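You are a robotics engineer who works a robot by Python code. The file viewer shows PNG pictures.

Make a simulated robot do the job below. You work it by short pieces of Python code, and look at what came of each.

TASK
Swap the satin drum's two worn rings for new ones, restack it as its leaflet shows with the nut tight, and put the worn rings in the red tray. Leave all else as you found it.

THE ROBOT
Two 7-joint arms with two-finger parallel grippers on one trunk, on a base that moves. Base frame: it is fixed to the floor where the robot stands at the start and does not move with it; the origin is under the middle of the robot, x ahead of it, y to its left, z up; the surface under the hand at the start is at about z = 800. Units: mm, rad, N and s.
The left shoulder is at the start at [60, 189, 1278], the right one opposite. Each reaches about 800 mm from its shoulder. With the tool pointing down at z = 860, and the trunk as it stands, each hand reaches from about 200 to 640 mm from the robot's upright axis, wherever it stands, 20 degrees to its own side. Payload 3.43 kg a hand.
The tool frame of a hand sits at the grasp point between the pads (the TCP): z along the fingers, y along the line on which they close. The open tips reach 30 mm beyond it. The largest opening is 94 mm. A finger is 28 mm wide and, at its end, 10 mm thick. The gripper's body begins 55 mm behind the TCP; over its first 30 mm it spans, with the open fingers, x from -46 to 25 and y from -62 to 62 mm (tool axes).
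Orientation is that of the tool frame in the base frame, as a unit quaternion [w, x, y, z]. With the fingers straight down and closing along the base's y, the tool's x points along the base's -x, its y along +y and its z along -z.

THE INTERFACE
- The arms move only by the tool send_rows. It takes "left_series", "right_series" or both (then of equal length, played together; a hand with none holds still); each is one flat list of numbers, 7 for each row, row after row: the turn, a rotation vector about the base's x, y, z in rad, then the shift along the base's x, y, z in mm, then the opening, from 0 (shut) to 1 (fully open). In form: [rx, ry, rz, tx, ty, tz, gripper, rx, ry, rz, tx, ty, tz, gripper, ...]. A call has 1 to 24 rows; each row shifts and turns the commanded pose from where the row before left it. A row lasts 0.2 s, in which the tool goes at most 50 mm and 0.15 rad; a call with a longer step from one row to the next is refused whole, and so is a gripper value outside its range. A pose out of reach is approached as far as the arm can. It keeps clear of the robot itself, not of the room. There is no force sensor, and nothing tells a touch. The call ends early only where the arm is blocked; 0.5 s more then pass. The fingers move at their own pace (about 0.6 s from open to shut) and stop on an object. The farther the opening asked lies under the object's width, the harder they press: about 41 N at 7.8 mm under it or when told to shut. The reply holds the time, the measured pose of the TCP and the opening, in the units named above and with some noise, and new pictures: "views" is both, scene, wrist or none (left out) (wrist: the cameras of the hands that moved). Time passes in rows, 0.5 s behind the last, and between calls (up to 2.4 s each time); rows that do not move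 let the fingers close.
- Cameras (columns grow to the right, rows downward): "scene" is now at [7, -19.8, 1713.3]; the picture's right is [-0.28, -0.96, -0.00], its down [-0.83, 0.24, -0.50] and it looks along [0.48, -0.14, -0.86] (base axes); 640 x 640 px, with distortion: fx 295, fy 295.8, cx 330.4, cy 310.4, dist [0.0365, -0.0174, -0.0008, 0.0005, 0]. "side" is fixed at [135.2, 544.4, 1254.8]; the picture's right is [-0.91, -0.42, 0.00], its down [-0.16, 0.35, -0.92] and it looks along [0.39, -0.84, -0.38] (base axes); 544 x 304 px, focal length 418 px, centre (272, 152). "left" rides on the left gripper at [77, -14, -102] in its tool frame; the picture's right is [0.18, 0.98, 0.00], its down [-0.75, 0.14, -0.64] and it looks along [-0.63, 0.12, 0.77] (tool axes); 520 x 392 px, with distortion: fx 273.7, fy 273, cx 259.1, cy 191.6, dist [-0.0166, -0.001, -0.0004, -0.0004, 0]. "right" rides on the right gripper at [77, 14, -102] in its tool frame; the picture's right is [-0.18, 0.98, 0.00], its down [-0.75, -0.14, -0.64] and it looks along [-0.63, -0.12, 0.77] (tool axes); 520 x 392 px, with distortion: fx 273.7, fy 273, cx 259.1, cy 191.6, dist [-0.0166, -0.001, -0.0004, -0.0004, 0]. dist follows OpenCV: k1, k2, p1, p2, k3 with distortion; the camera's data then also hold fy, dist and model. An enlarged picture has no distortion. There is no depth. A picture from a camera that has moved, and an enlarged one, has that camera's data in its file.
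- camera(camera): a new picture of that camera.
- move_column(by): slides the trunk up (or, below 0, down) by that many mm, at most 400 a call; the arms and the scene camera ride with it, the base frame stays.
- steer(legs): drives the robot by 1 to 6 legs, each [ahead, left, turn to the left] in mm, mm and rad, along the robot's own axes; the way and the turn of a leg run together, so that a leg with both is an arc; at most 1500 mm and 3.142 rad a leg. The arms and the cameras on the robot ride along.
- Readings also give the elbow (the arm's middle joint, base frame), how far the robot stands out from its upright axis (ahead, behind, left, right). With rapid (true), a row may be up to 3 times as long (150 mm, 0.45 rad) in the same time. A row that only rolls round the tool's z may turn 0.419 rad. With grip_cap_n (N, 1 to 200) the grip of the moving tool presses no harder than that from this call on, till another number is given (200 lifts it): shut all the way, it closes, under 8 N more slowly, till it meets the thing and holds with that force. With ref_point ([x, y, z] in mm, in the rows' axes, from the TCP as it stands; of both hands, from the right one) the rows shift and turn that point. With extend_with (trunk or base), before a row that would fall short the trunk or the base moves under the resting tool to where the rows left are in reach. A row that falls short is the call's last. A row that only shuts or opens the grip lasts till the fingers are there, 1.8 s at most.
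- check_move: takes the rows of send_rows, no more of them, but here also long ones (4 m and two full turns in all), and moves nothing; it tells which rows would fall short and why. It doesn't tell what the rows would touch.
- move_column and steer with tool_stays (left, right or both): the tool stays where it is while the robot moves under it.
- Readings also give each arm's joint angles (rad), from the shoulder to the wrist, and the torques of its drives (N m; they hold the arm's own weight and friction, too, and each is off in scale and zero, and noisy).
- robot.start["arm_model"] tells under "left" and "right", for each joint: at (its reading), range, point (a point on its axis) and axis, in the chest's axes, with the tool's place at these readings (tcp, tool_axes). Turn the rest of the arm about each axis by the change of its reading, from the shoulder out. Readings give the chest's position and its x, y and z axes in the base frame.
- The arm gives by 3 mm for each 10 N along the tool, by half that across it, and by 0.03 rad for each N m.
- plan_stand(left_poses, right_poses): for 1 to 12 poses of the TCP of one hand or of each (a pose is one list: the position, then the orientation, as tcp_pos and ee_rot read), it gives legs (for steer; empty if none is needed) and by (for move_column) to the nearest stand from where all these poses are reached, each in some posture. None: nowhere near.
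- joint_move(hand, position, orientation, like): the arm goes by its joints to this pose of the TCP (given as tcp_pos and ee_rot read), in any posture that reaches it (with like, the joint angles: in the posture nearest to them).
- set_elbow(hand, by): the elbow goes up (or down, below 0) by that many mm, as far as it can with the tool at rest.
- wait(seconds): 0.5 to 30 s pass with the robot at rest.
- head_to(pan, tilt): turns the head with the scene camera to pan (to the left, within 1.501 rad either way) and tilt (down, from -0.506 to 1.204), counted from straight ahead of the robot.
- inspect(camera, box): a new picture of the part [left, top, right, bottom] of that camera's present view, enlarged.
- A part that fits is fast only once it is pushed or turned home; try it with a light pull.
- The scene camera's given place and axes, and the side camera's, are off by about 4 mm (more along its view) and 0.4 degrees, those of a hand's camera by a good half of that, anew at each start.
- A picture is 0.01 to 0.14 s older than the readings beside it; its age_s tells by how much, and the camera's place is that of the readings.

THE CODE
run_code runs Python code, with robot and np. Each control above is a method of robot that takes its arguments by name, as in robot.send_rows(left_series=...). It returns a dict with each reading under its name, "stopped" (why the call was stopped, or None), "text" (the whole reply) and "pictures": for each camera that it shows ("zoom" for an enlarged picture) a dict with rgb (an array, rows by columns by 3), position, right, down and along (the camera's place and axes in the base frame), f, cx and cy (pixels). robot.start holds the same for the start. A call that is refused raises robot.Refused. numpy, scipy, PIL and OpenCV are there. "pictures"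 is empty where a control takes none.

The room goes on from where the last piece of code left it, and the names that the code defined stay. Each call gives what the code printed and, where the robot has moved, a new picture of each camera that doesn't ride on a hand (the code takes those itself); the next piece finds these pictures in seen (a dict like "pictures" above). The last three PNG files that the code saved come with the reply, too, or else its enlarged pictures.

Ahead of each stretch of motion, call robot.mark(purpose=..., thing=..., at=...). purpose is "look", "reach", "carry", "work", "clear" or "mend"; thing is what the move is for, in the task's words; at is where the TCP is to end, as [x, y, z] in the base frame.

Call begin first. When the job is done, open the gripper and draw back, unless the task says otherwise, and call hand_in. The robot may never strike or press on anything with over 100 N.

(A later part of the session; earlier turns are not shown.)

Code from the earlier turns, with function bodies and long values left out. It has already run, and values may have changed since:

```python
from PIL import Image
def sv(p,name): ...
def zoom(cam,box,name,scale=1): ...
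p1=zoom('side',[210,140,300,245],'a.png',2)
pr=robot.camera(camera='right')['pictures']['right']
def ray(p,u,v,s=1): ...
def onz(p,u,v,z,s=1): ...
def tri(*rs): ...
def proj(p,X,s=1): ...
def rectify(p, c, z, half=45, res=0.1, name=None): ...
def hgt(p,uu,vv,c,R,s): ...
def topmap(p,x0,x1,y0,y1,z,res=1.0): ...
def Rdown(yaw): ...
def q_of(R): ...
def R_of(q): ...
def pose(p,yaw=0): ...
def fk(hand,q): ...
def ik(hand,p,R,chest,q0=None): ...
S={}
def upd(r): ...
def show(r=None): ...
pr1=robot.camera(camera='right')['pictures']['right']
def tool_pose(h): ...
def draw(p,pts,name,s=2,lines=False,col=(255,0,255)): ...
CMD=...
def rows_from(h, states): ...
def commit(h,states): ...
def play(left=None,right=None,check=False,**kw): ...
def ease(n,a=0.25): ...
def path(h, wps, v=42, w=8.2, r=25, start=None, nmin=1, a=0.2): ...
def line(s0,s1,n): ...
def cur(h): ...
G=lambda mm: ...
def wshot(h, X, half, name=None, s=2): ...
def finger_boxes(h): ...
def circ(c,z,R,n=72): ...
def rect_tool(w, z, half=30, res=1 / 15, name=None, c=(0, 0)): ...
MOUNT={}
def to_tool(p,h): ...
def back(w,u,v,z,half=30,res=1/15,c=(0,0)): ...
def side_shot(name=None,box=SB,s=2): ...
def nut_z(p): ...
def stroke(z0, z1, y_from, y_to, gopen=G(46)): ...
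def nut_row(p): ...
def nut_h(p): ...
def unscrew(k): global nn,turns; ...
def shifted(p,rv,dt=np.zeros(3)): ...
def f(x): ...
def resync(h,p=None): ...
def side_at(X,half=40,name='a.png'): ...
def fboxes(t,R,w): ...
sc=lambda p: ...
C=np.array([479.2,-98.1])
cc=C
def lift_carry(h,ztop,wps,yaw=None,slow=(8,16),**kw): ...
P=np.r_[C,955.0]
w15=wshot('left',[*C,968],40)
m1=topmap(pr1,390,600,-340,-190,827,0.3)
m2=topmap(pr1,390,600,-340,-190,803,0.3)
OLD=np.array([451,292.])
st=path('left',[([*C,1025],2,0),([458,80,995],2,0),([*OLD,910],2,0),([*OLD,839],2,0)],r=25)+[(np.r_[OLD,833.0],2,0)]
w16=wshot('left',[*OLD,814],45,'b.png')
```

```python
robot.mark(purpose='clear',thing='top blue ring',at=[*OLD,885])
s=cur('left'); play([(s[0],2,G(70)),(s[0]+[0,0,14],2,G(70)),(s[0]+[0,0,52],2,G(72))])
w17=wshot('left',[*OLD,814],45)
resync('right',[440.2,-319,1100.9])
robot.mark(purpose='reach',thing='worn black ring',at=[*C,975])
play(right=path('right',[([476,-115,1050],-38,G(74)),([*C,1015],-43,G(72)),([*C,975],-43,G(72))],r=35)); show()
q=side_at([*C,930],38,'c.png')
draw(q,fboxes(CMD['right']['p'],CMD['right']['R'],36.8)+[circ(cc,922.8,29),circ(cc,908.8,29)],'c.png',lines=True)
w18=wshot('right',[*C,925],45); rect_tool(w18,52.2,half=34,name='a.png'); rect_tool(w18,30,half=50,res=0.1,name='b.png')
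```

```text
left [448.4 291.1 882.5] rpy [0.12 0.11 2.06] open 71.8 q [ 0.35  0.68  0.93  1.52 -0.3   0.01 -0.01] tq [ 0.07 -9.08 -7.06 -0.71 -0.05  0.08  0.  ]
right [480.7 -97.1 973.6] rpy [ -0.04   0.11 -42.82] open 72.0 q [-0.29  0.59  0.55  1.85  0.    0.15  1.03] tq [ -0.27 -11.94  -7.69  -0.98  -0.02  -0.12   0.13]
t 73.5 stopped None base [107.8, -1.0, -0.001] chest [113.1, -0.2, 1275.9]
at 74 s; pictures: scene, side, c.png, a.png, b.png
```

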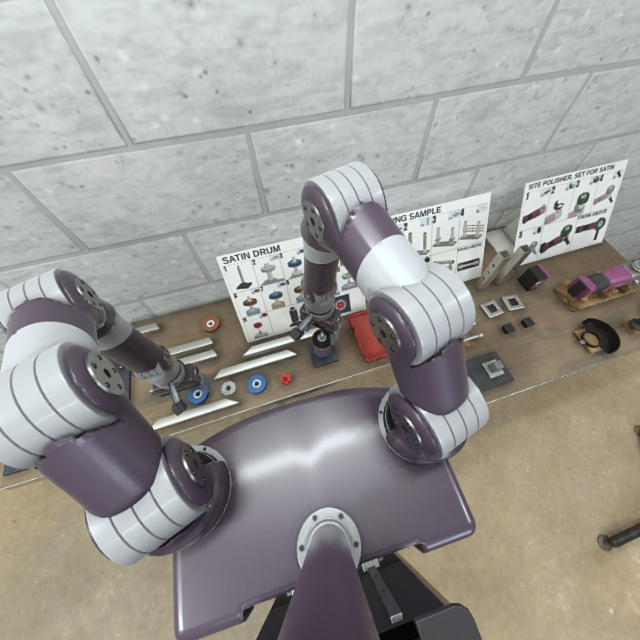

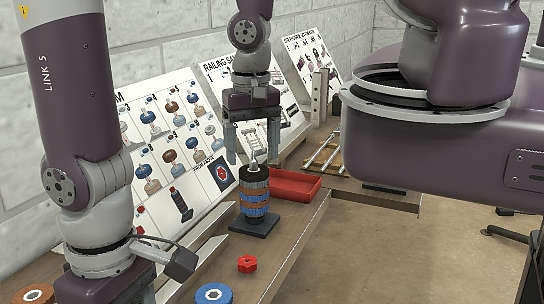

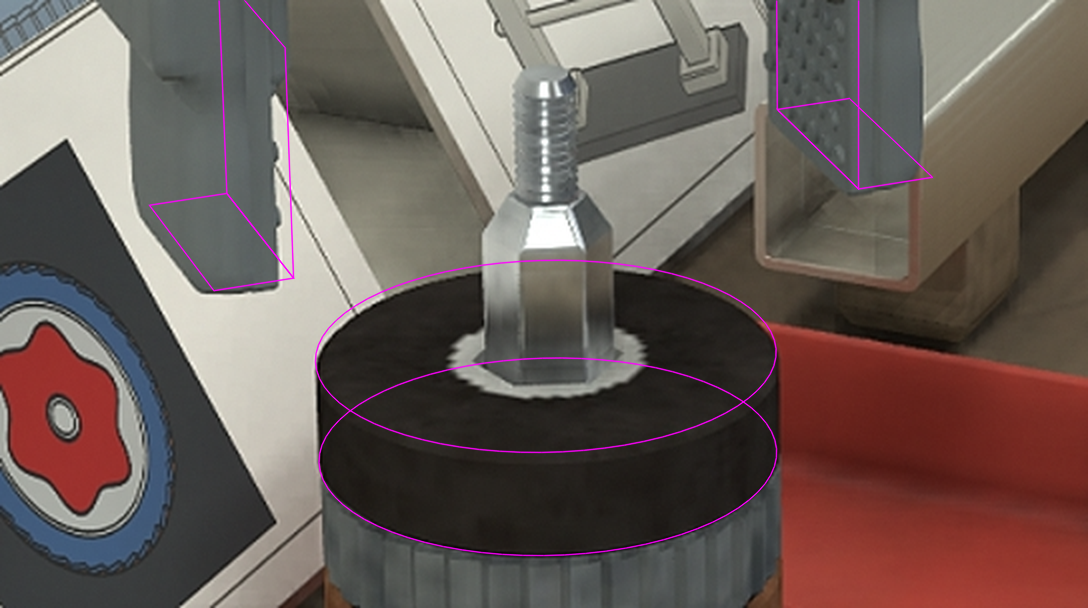

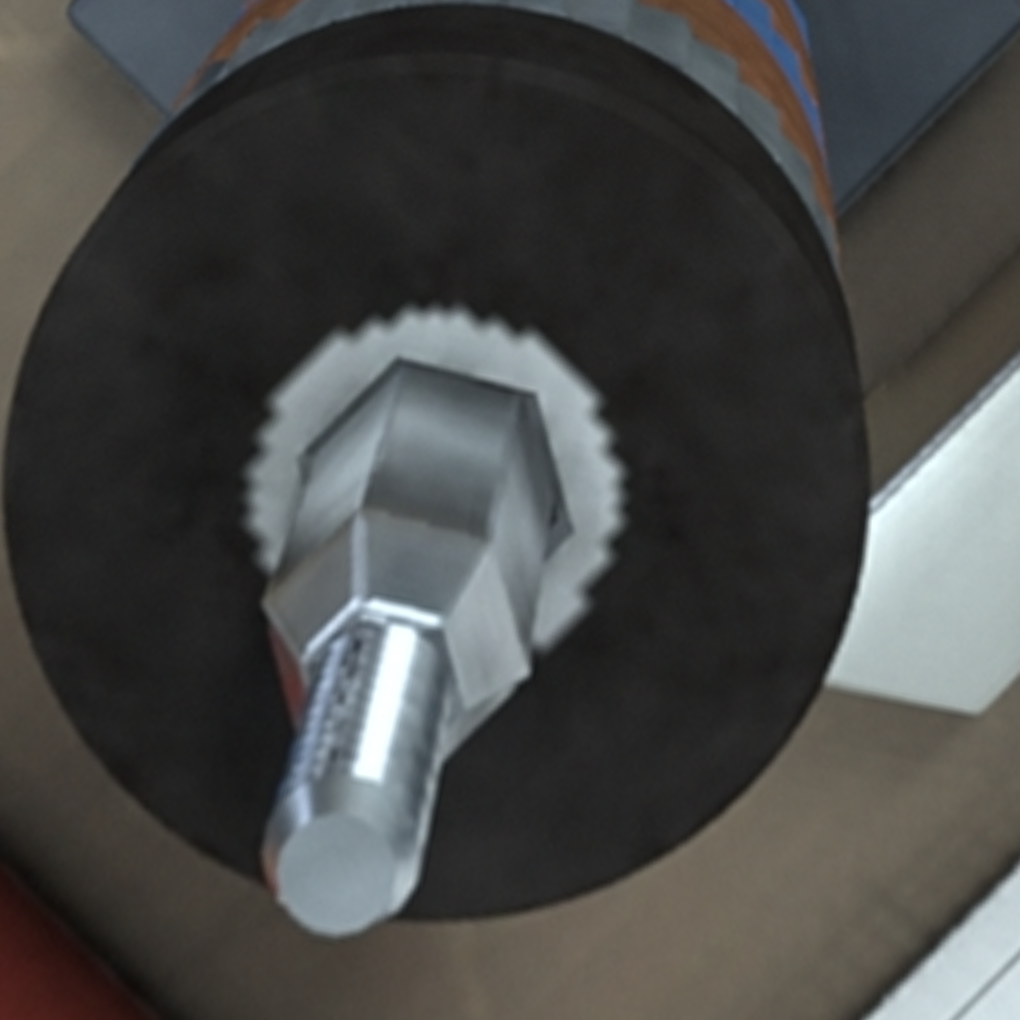

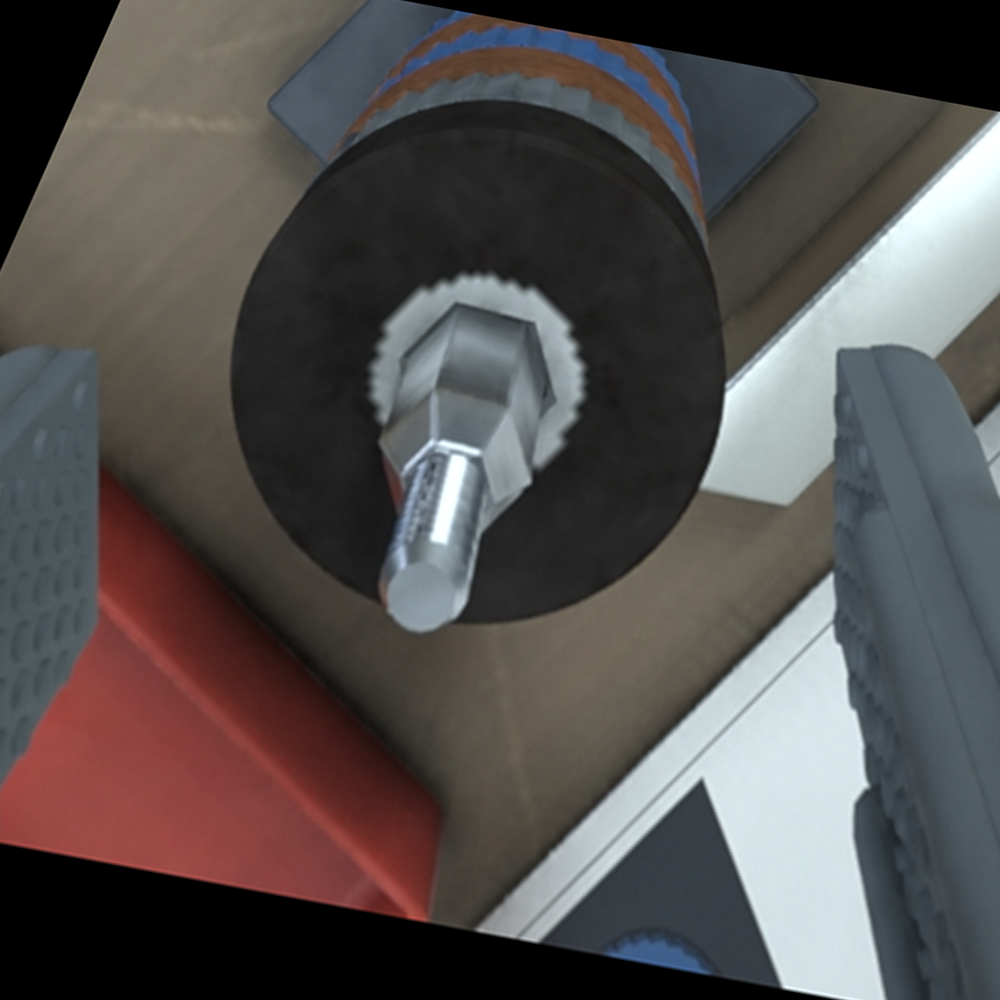

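```python
MOUNT['right']['position']=np.array([77-0.85,14+3.25,-102])
resync('right',[480.3,-97.0,974.0])
robot.mark(purpose='reach',thing='worn black ring',at=[*C,941.4])
play(right=path('right',[([*C,941.4],-43,G(68))],v=15)); show()
q=side_at([*C,920],38,'c.png')
draw(q,fboxes(CMD['right']['p'],CMD['right']['R'],34.8)+[circ(cc,922.8,29),circ(cc,908.8,29)],'c.png',lines=True)
w19=wshot('right',[*C,923],42); rect_tool(w19,18.6,half=34,name='a.png')
```

```text
left [448.4 291.1 882.6] rpy [0.12 0.11 2.06] open 71.8 q [ 0.35  0.68  0.93  1.52 -0.3   0.01 -0.01] tq [-0.1  -8.82 -6.97 -0.82 -0.08  0.11 -0.01]
right [477.7 -99.7 943. ] rpy [  0.06   0.15 -43.07] open 67.9 q [-0.28  0.67  0.59  1.8   0.02  0.08  1.02] tq [ -0.36 -11.39  -7.77  -1.03  -0.07   0.03   0.17]
t 74.8 stopped None base [107.8, -1.0, -0.001] chest [113.0, -0.2, 1275.9]
at 75 s; pictures: scene, side, c.png, a.png
```

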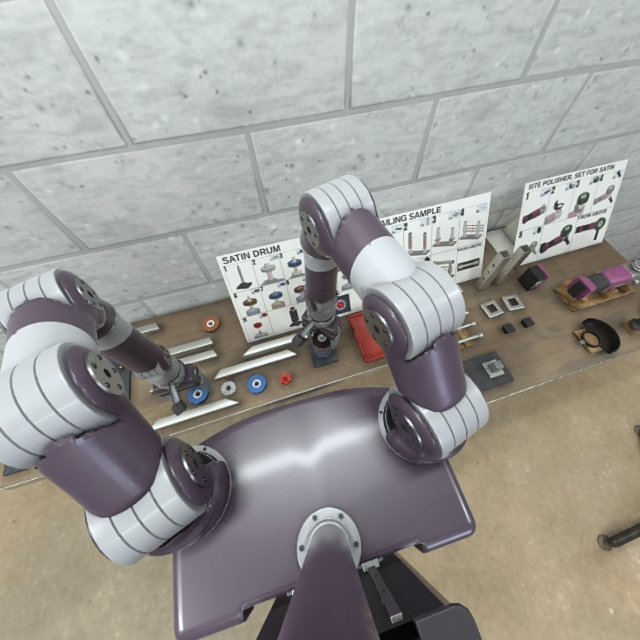

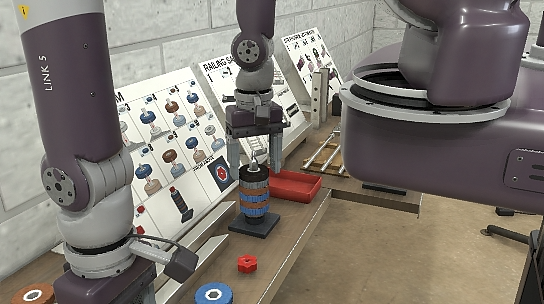

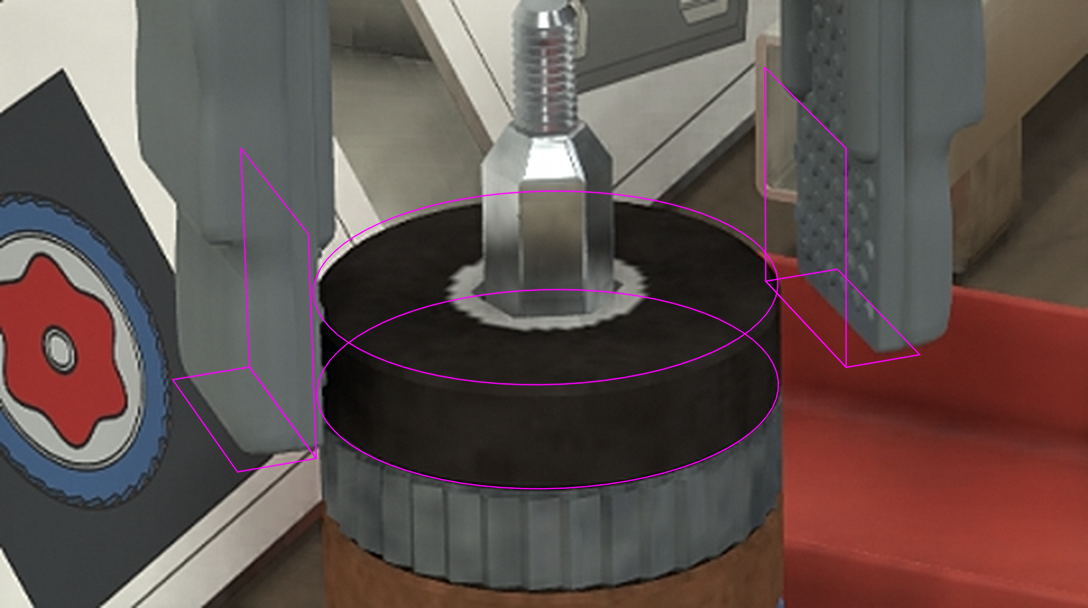

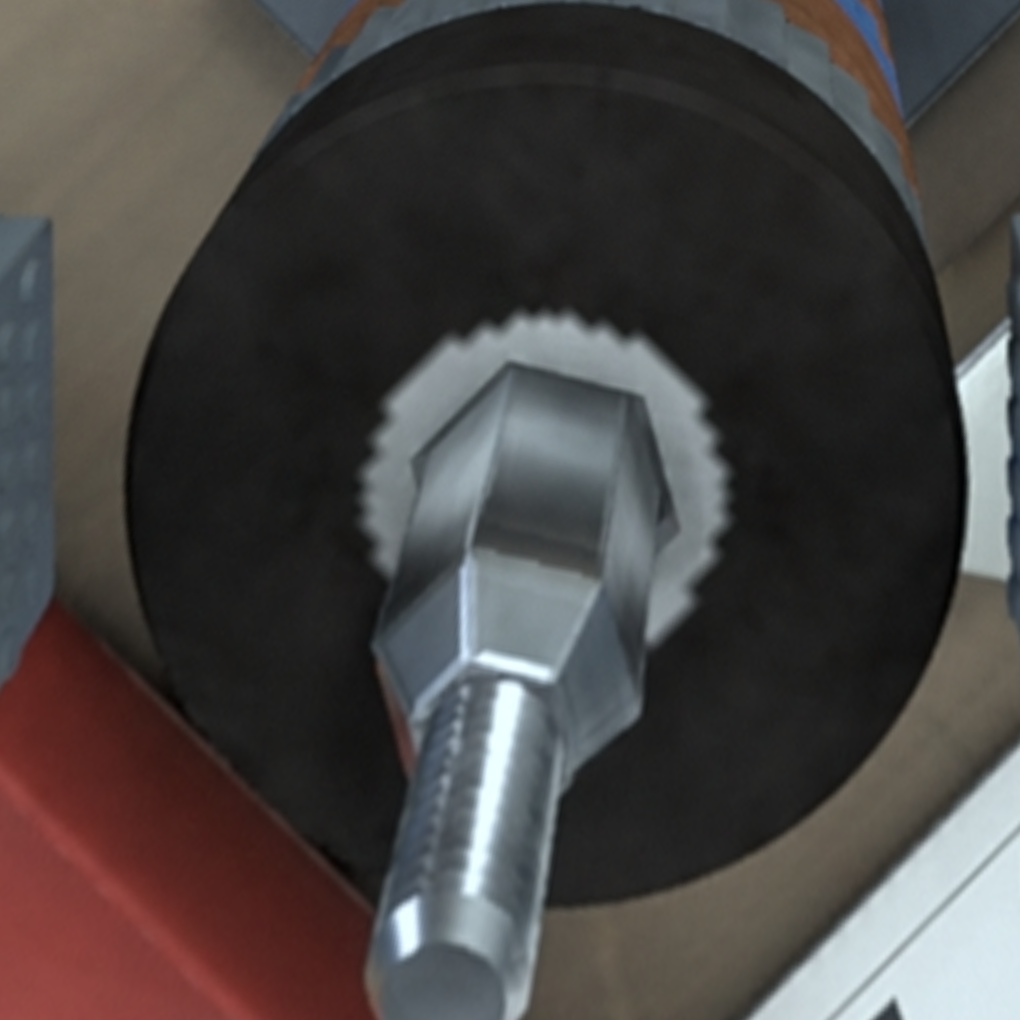

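```python
resync('right',[477.9,-99.5,942.5])
P=np.r_[C,941.5]
robot.mark(purpose='reach',thing='worn black ring',at=list(P))
play(right=[(P,-43,G(64)),(P,-43,0)]); show()
q=side_at([*C,920],38,'c.png')
robot.mark(purpose='carry',thing='worn black ring',at=[*C,985])
play(right=[(P+[0,0,d],-43,0) for d in(4,12,22,32,44)]); show()
q=side_at([*C,935],45,'b.png')
w20=wshot('right',[*C,968],42); rect_tool(w20,19,half=34,name='a.png')
```

```text
left [448.4 290.8 882.6] rpy [0.12 0.11 2.06] open 71.8 q [ 0.35  0.68  0.93  1.52 -0.3   0.01 -0.01] tq [-0.04 -9.34 -6.75 -0.43 -0.09  0.04 -0.04]
right [478.9 -96.3 942.6] rpy [ -0.32  -0.13 -42.82] open 56.2 q [-0.29  0.68  0.58  1.79 -0.02  0.09  1.06] tq [ -0.77 -11.29  -7.23  -0.81   0.02  -0.22   0.14]
t 75.8 stopped None base [107.8, -1.0, -0.001] chest [113.0, -0.6, 1276.0]
left [448.2 291.1 882.6] rpy [0.12 0.11 2.06] open 71.8 q [ 0.35  0.68  0.93  1.52 -0.3   0.01 -0.01] tq [ 0.03 -9.11 -7.11 -0.56 -0.06  0.07  0.01]
right [478.1 -97.  987.6] rpy [ -0.15   0.06 -42.82] open 56.2 q [-0.29  0.55  0.55  1.88 -0.    0.17  1.04] tq [  0.08 -10.92  -8.21  -1.39   0.03   0.03   0.08]
t 77.3 stopped None base [107.8, -0.9, -0.001] chest [112.7, -0.2, 1275.9]
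at 77 s; pictures: scene, side, c.png, b.png, a.png
```

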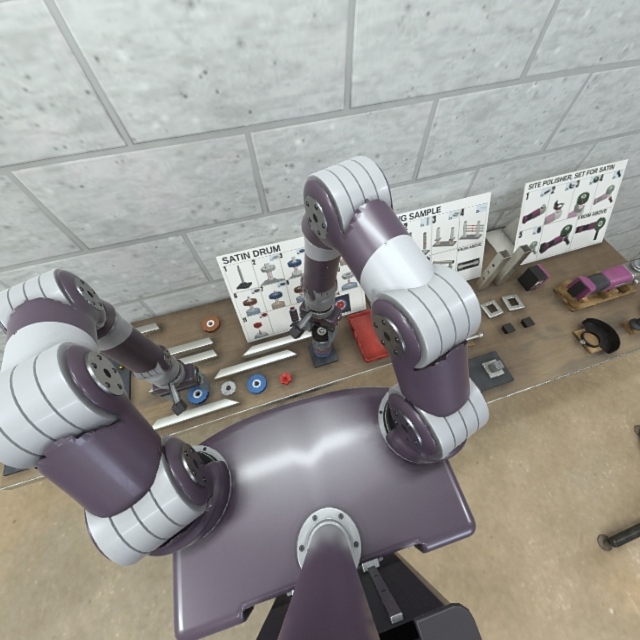

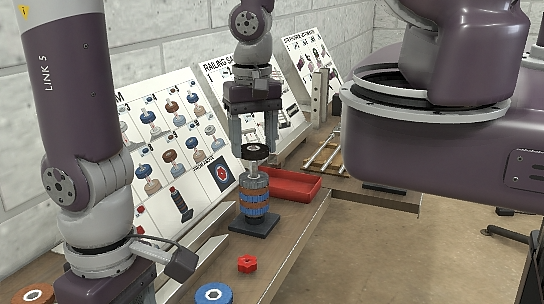

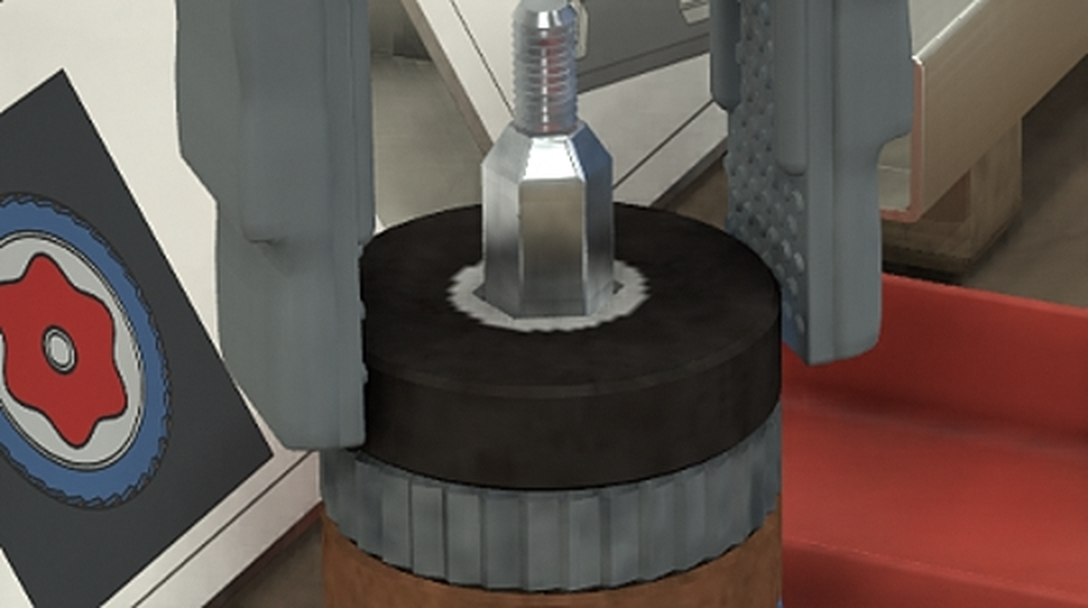

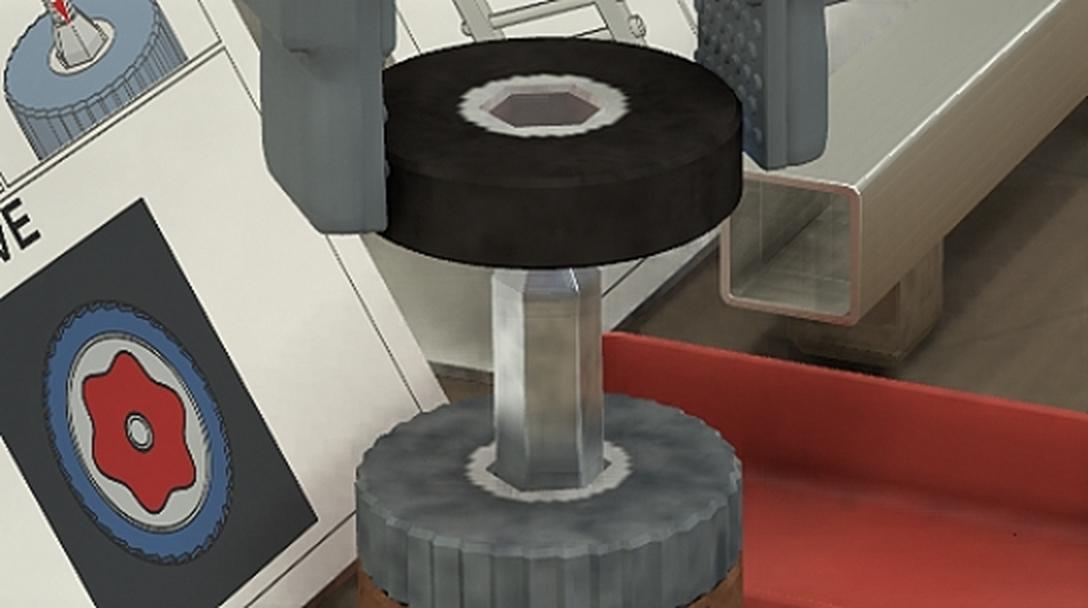

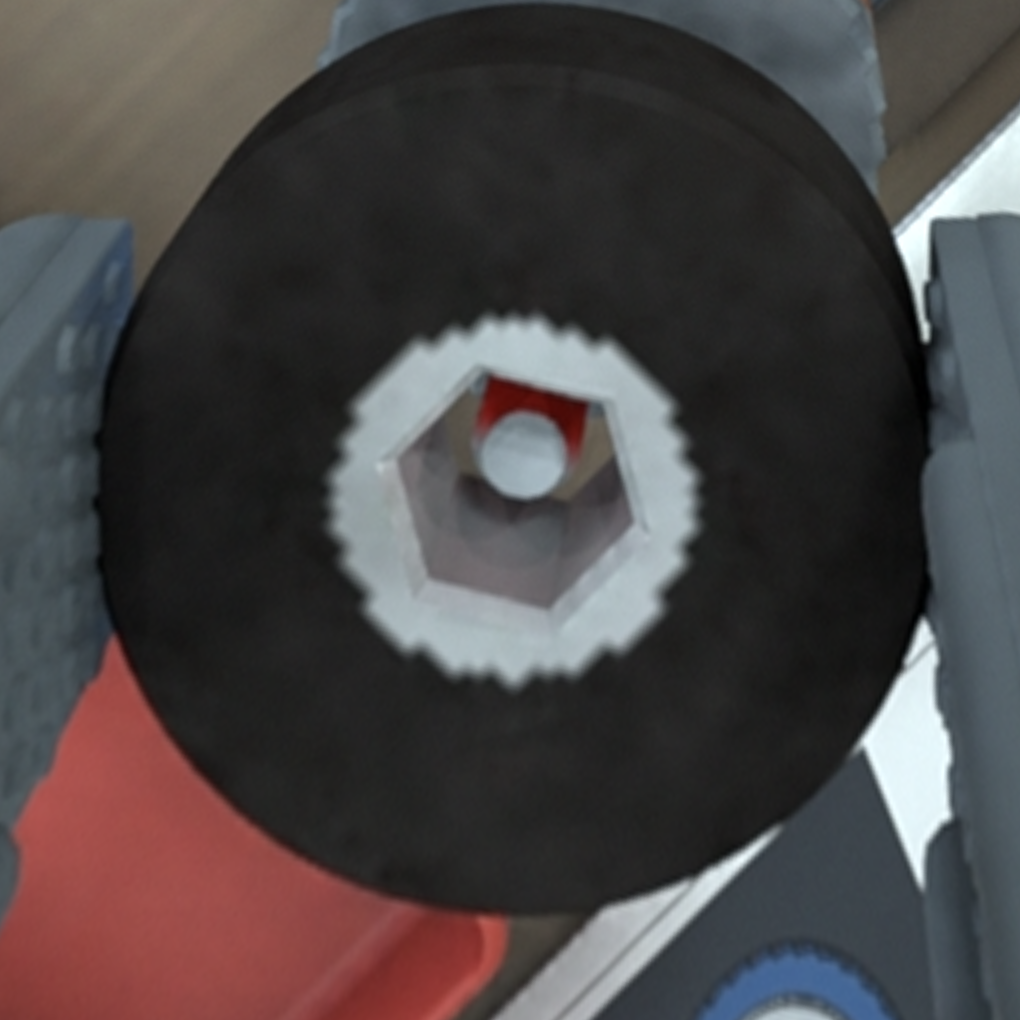

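```python
resync('right',[478.5,-97.3,987.2])
T1=np.array([524,-264.5]); T2=np.array([456,-266.7])
robot.mark(purpose='carry',thing='worn black ring',at=[*T1,837])
play(right=path('right',[([*C,1028],-43,0),([510,-215,985],-51,0),([*T1,920],-55,0),([*T1,866],-55,0)],r=25)); show()
w21=wshot('right',[*T1,826],70,'b.png'); rect_tool(w21,S['right_tcp_pos'][2]-826,half=60,res=0.12,name='a.png')
q=side_at([500,-265,830],60,'c.png')
```

```text
left [448.5 290.6 882.7] rpy [0.12 0.11 2.06] open 71.8 q [ 0.35  0.68  0.93  1.52 -0.3   0.01 -0.01] tq [ 0.07 -9.35 -6.56 -0.78 -0.12  0.08 -0.06]
right [ 523.7 -266.   864.5] rpy [ -0.     0.26 -54.67] open 56.2 q [0.22 0.98 0.55 1.49 0.02 0.13 0.71] tq [ -0.33 -13.72  -7.64  -0.99   0.08  -0.11   0.09]
t 80.1 stopped None base [107.8, -1.0, -0.001] chest [113.3, -0.5, 1276.0]
at 80 s; pictures: scene, side, b.png, a.png, c.png
```

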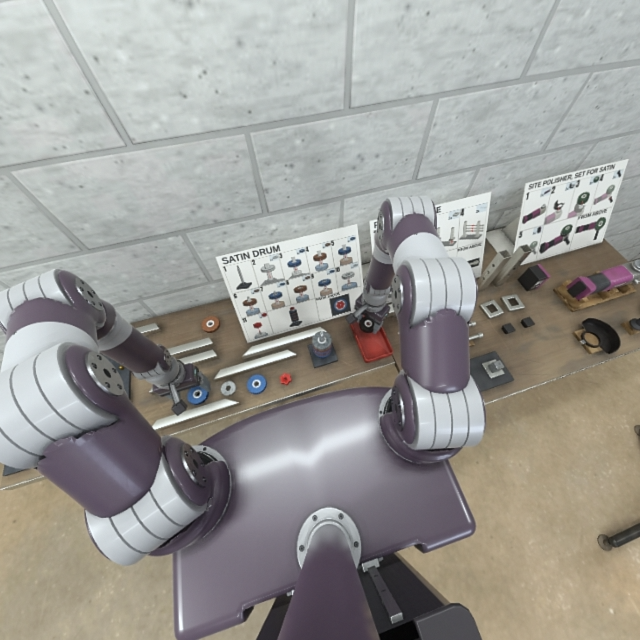

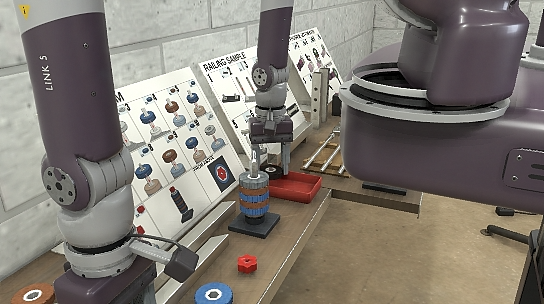

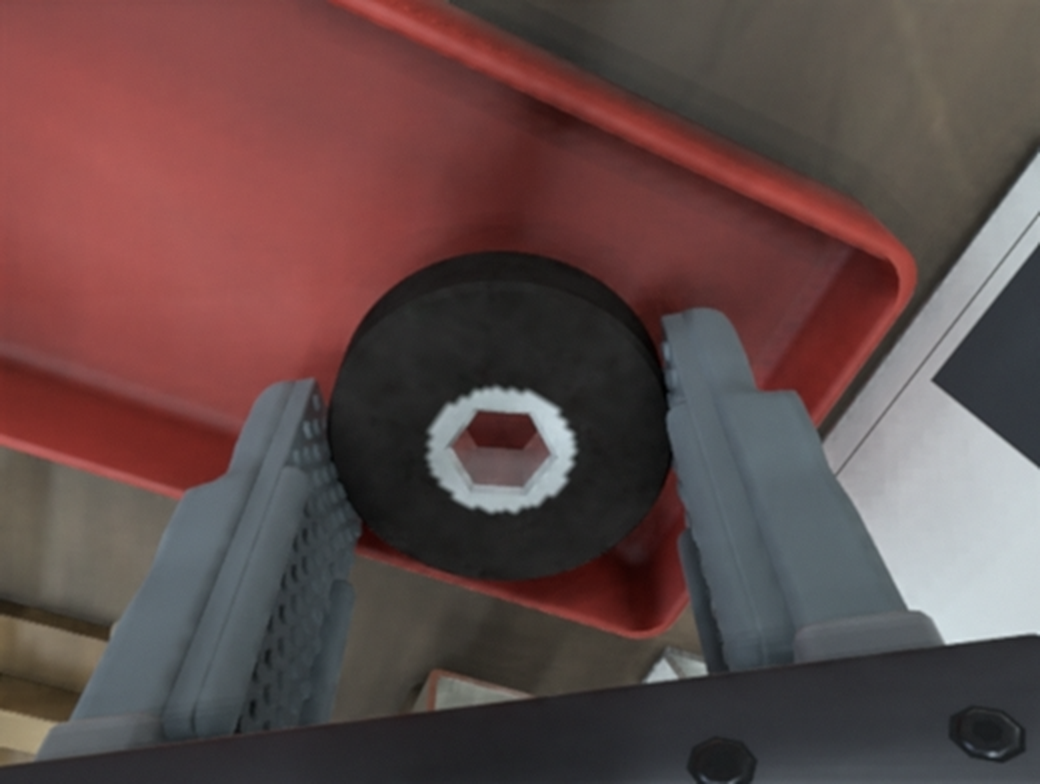

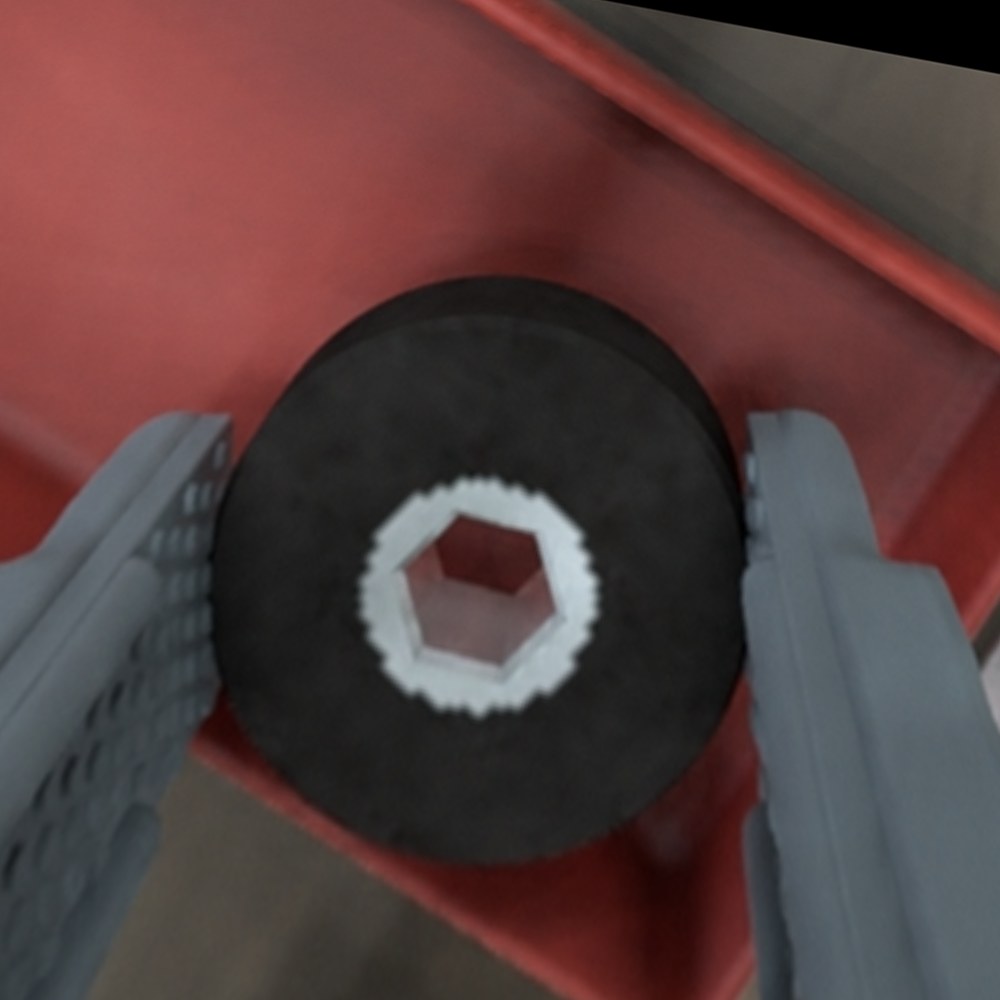

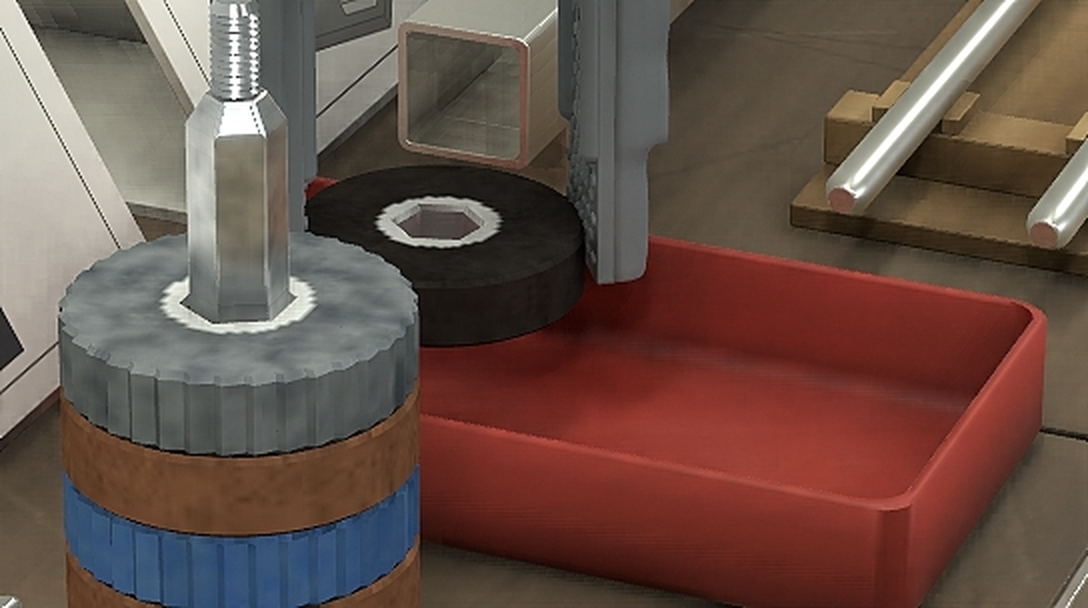

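```python
T1=np.array([526.5,-264.2]); T2=np.array([457.5,-266.3])
robot.mark(purpose='carry',thing='worn black ring',at=[*T1,837])
play(right=[(np.r_[T1,z],-55,0) for z in(856,843,837.5)]); show()
w22=wshot('right',[*T1,820],70,'b.png')
q=side_at([500,-265,830],60,'c.png')
```

```text
left [448.8 289.3 881.8] rpy [ 0.11 -0.    2.06] open 71.8 q [ 0.35  0.68  0.93  1.52 -0.3   0.01 -0.01] tq [-0.25 -8.72 -6.89 -1.1  -0.06  0.13 -0.03]
right [ 526.2 -265.2  838.6] rpy [ -0.36   0.2  -54.62] open 56.2 q [ 0.21  1.08  0.54  1.41 -0.    0.13  0.74] tq [ -1.13 -10.74  -5.78  -0.45   0.21   0.06   0.1 ]
t 81.1 stopped None base [107.8, -1.0, -0.001] chest [112.3, 1.0, 1274.5]
at 81 s; pictures: scene, side, b.png, c.png
```

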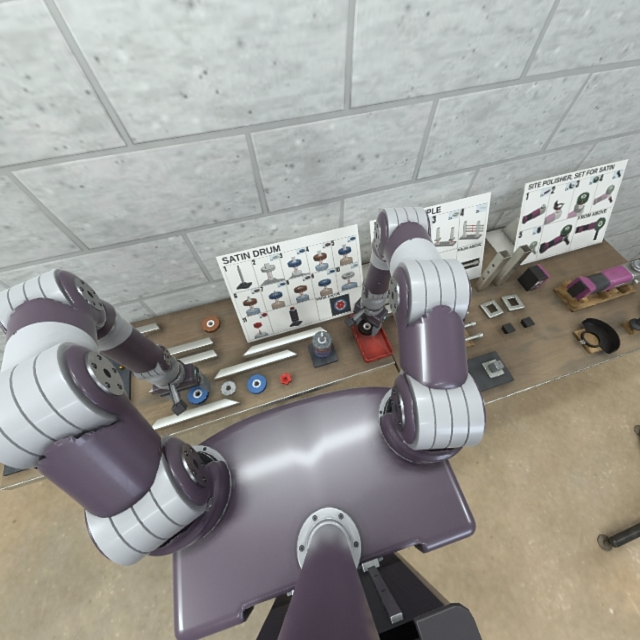

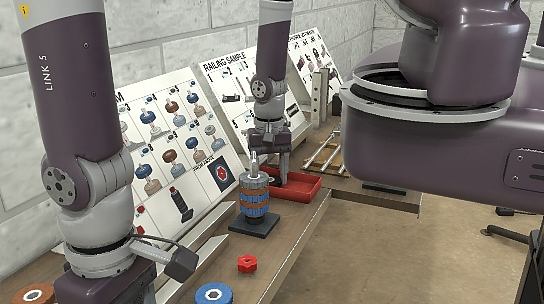

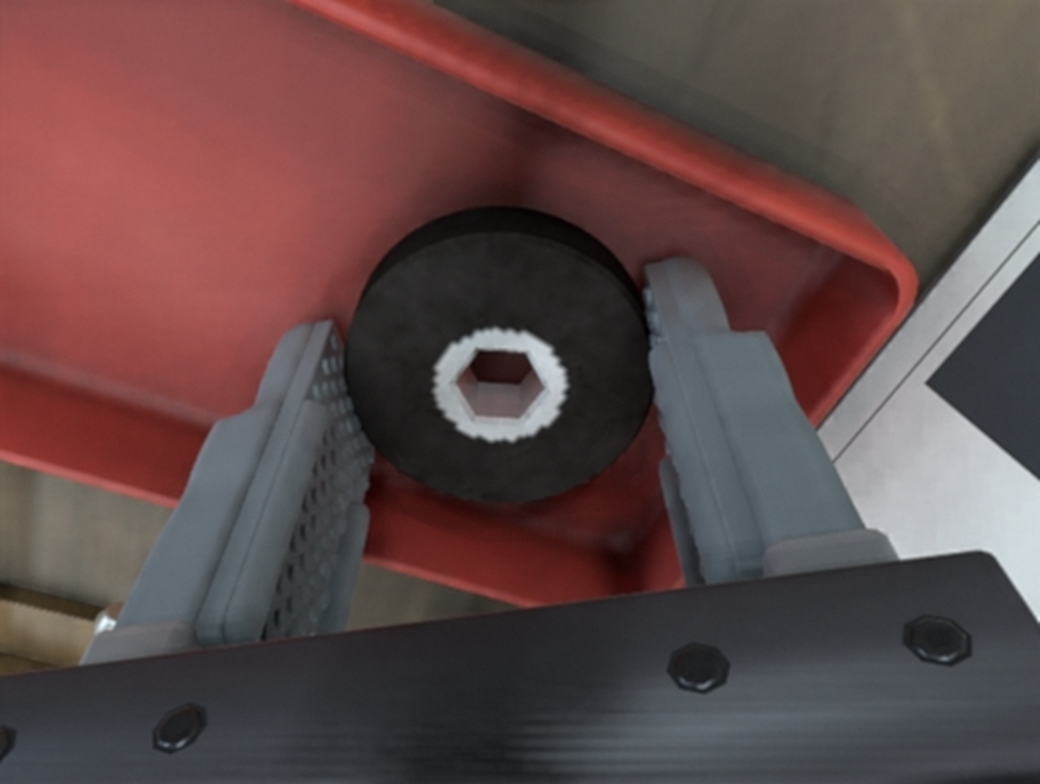

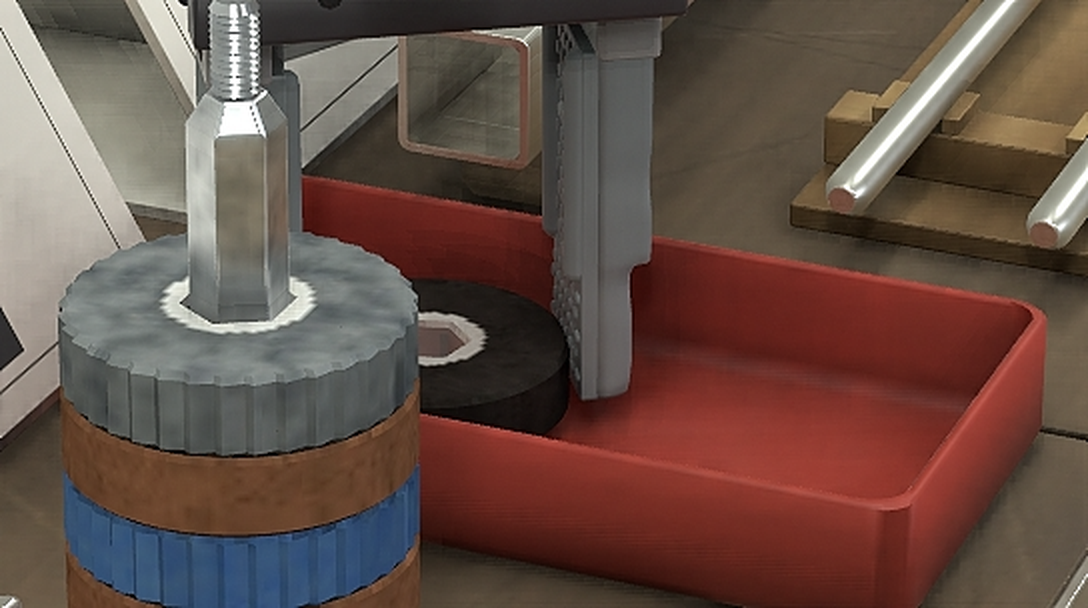

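```python
robot.mark(purpose='clear',thing='worn black ring',at=[*T1,885])
s=cur('right'); st=[(s[0]+[0,0,1],-55,G(65)),(s[0]+[0,0,16],-55,G(65)),(s[0]+[0,0,50],-55,G(66))]
play(right=st)
robot.mark(purpose='reach',thing='worn grey ring',at=[*C,927.5])
play(right=path('right',[([515,-235,990],-50,G(72)),([*C,1022],-43,G(72)),([*C,945],-43,G(72))],r=30)+[(np.r_[C,932],-43,G(72)),(np.r_[C,927.5],-43,G(72))]); show()
q=side_at([*C,906],38,'c.png')
draw(q,fboxes(CMD['right']['p'],CMD['right']['R'],36.8)+[circ(cc,894.8,29),circ(cc,908.8,29)],'c.png',lines=True)
w23=wshot('right',[*C,909],42); rect_tool(w23,18.7,half=34,name='a.png')
```

```text
left [449.5 290.1 882.1] rpy [0.12 0.11 2.06] open 71.8 q [ 0.35  0.68  0.93  1.52 -0.3   0.01 -0.01] tq [ 0.24 -8.91 -6.86 -0.53 -0.1   0.12 -0.02]
right [ 479.5 -100.4  923.6] rpy [ -0.02   0.36 -42.92] open 72.1 q [-0.28  0.71  0.63  1.73  0.07  0.07  0.96] tq [ -0.34 -12.6   -7.3   -0.43   0.05  -0.14   0.1 ]
t 84.5 stopped None base [107.8, -1.0, -0.001] chest [112.8, 1.0, 1275.3]
at 85 s; pictures: scene, side, c.png, a.png
```

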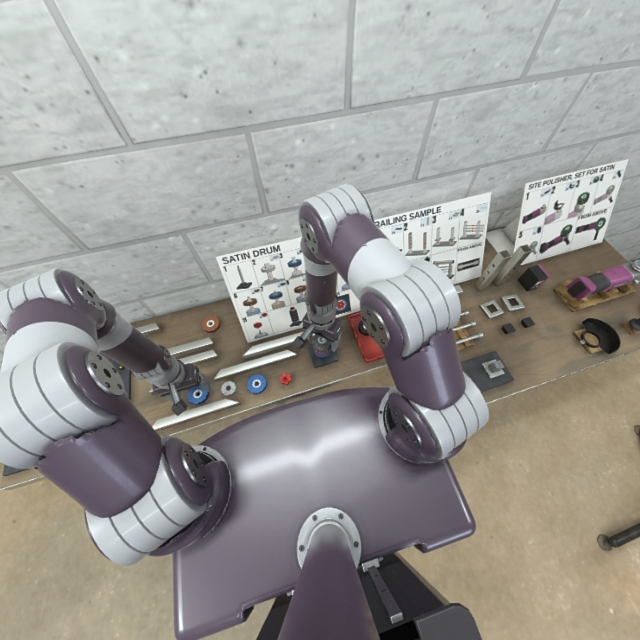

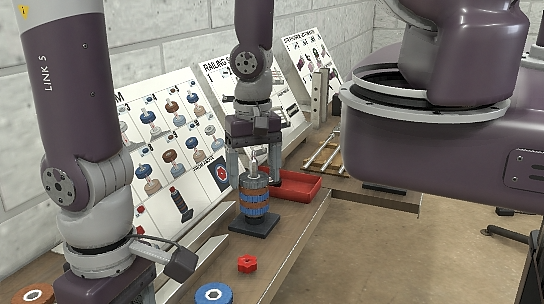

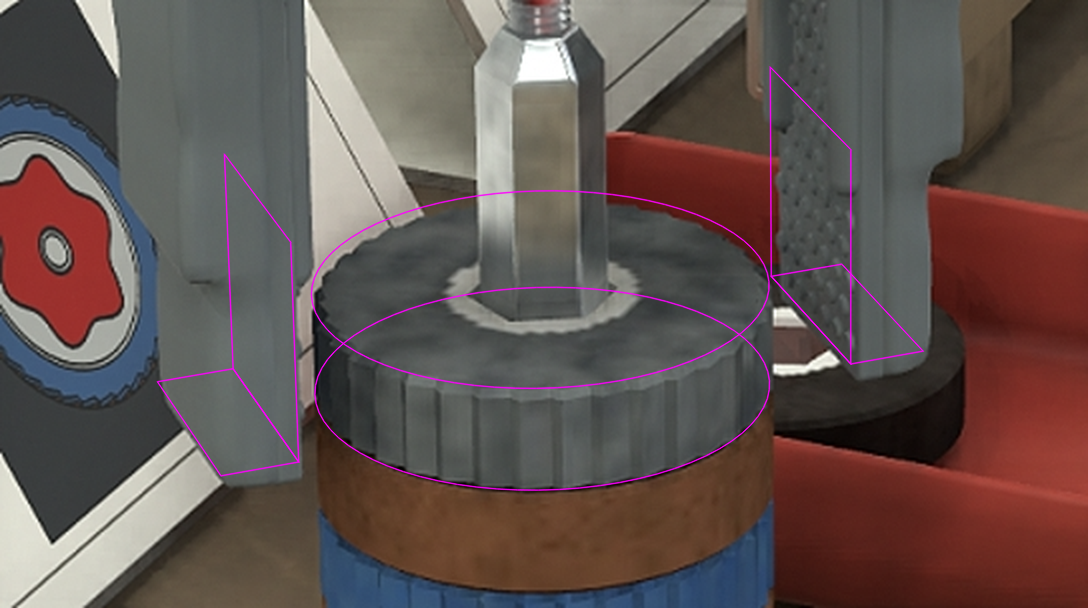

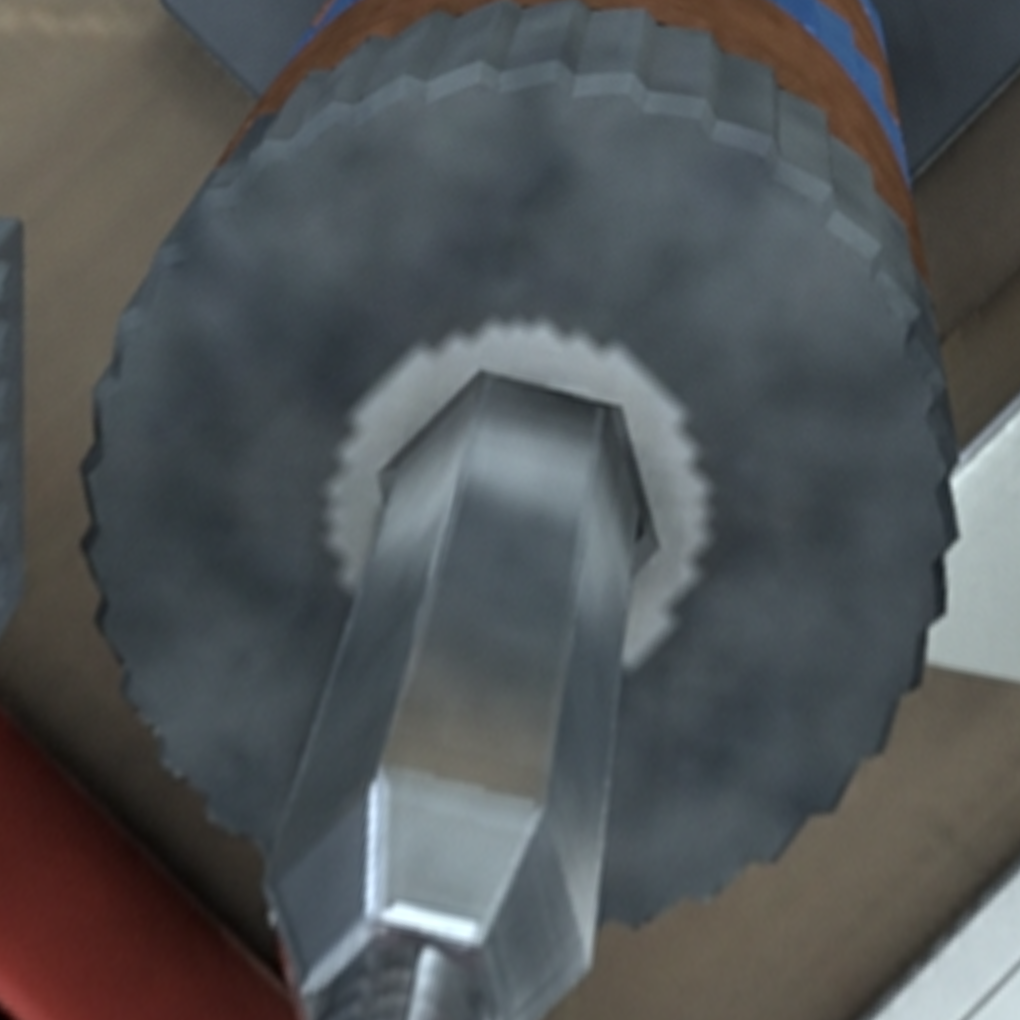

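```python
resync('right',[479.5,-99.9,924.6])
P=np.r_[C,928.0]
robot.mark(purpose='reach',thing='worn grey ring',at=list(P))
play(right=[(P,-43,G(66)),(P,-43,G(66)),(P,-43,0)]); show()
q=side_at([*C,906],38,'c.png')
draw(q,fboxes(CMD['right']['p'],CMD['right']['R'],29)+[circ(cc,894.8,29),circ(cc,908.8,29)],'c.png',lines=True)
```

```text
left [449.4 290.1 882.1] rpy [0.12 0.11 2.06] open 71.8 q [ 0.35  0.68  0.93  1.52 -0.3   0.01 -0.01] tq [-0.03 -8.79 -6.7  -0.75 -0.11  0.09 -0.05]
right [478.5 -97.2 928.7] rpy [ -0.06   0.47 -43.18] open 56.3 q [-0.28  0.7   0.62  1.74  0.05  0.07  0.98] tq [ -0.29 -11.14  -6.57   0.04   0.04   0.15   0.13]
t 85.9 stopped None base [107.8, -1.0, -0.001] chest [112.6, 1.0, 1275.4]
at 86 s; pictures: scene, side, c.png
```

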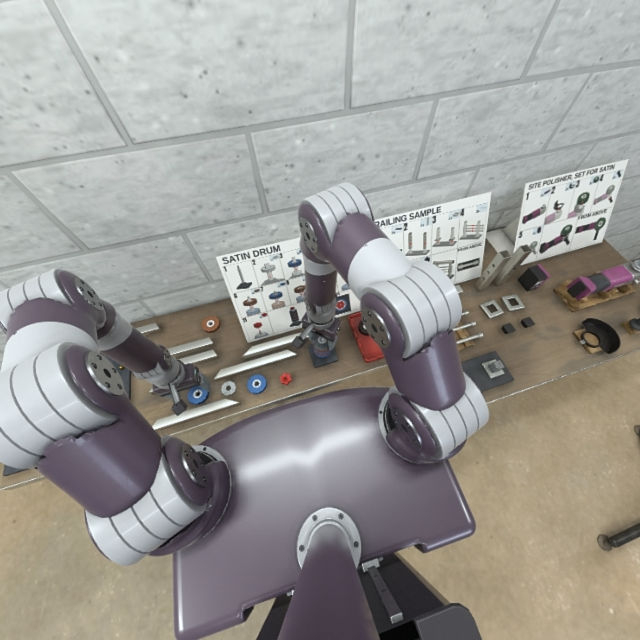

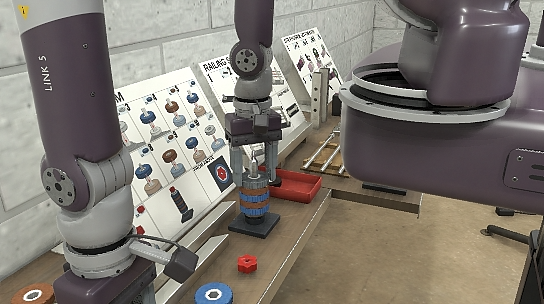

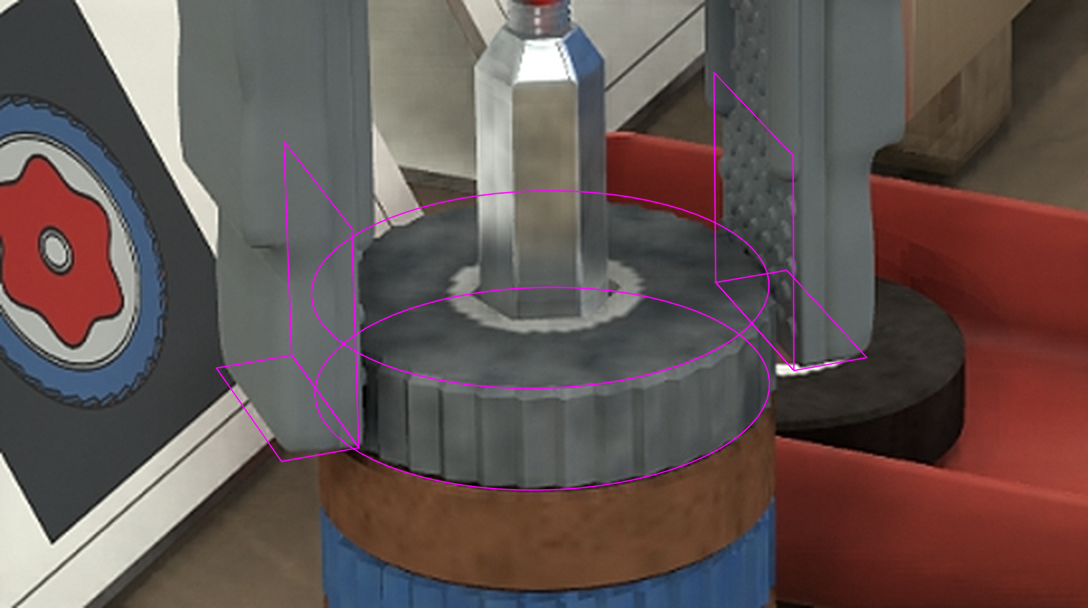

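```python
robot.mark(purpose='carry',thing='worn grey ring',at=[*T2,838.5])
st=[(P+[0,0,d],-43,0) for d in(4,12,24,38,56)]
st+=path('right',[([*C,1028],-43,0),([462,-215,985],-43,0),([*T2,920],-43,0),([*T2,872],-43,0)],r=25,start=st[-1])+[(np.r_[T2,867],-43,0)]
play(right=st); show()
w24=wshot('right',[*T2,826],70,'b.png'); rect_tool(w24,S['right_tcp_pos'][2]-828,half=66,res=0.12,name='a.png')
q=side_at([479,-170,860],75,'c.png')
```

```text
left [447.7 289.1 882.7] rpy [0.12 0.11 2.06] open 71.8 q [ 0.35  0.69  0.95  1.49 -0.3   0.01 -0.01] tq [-0.09 -9.19 -6.81 -0.71 -0.09  0.12 -0.03]
right [ 457.7 -264.3  868.1] rpy [ -0.04   0.11 -42.82] open 56.3 q [ 0.26  0.91  0.65  1.68 -0.   -0.09  0.49] tq [ -0.66 -12.28  -6.98   0.02  -0.08   0.01   0.15]
t 89.2 stopped None base [107.8, -1.0, -0.001] chest [113.2, 0.2, 1280.8]
at 89 s; pictures: scene, side, b.png, a.png, c.png
```

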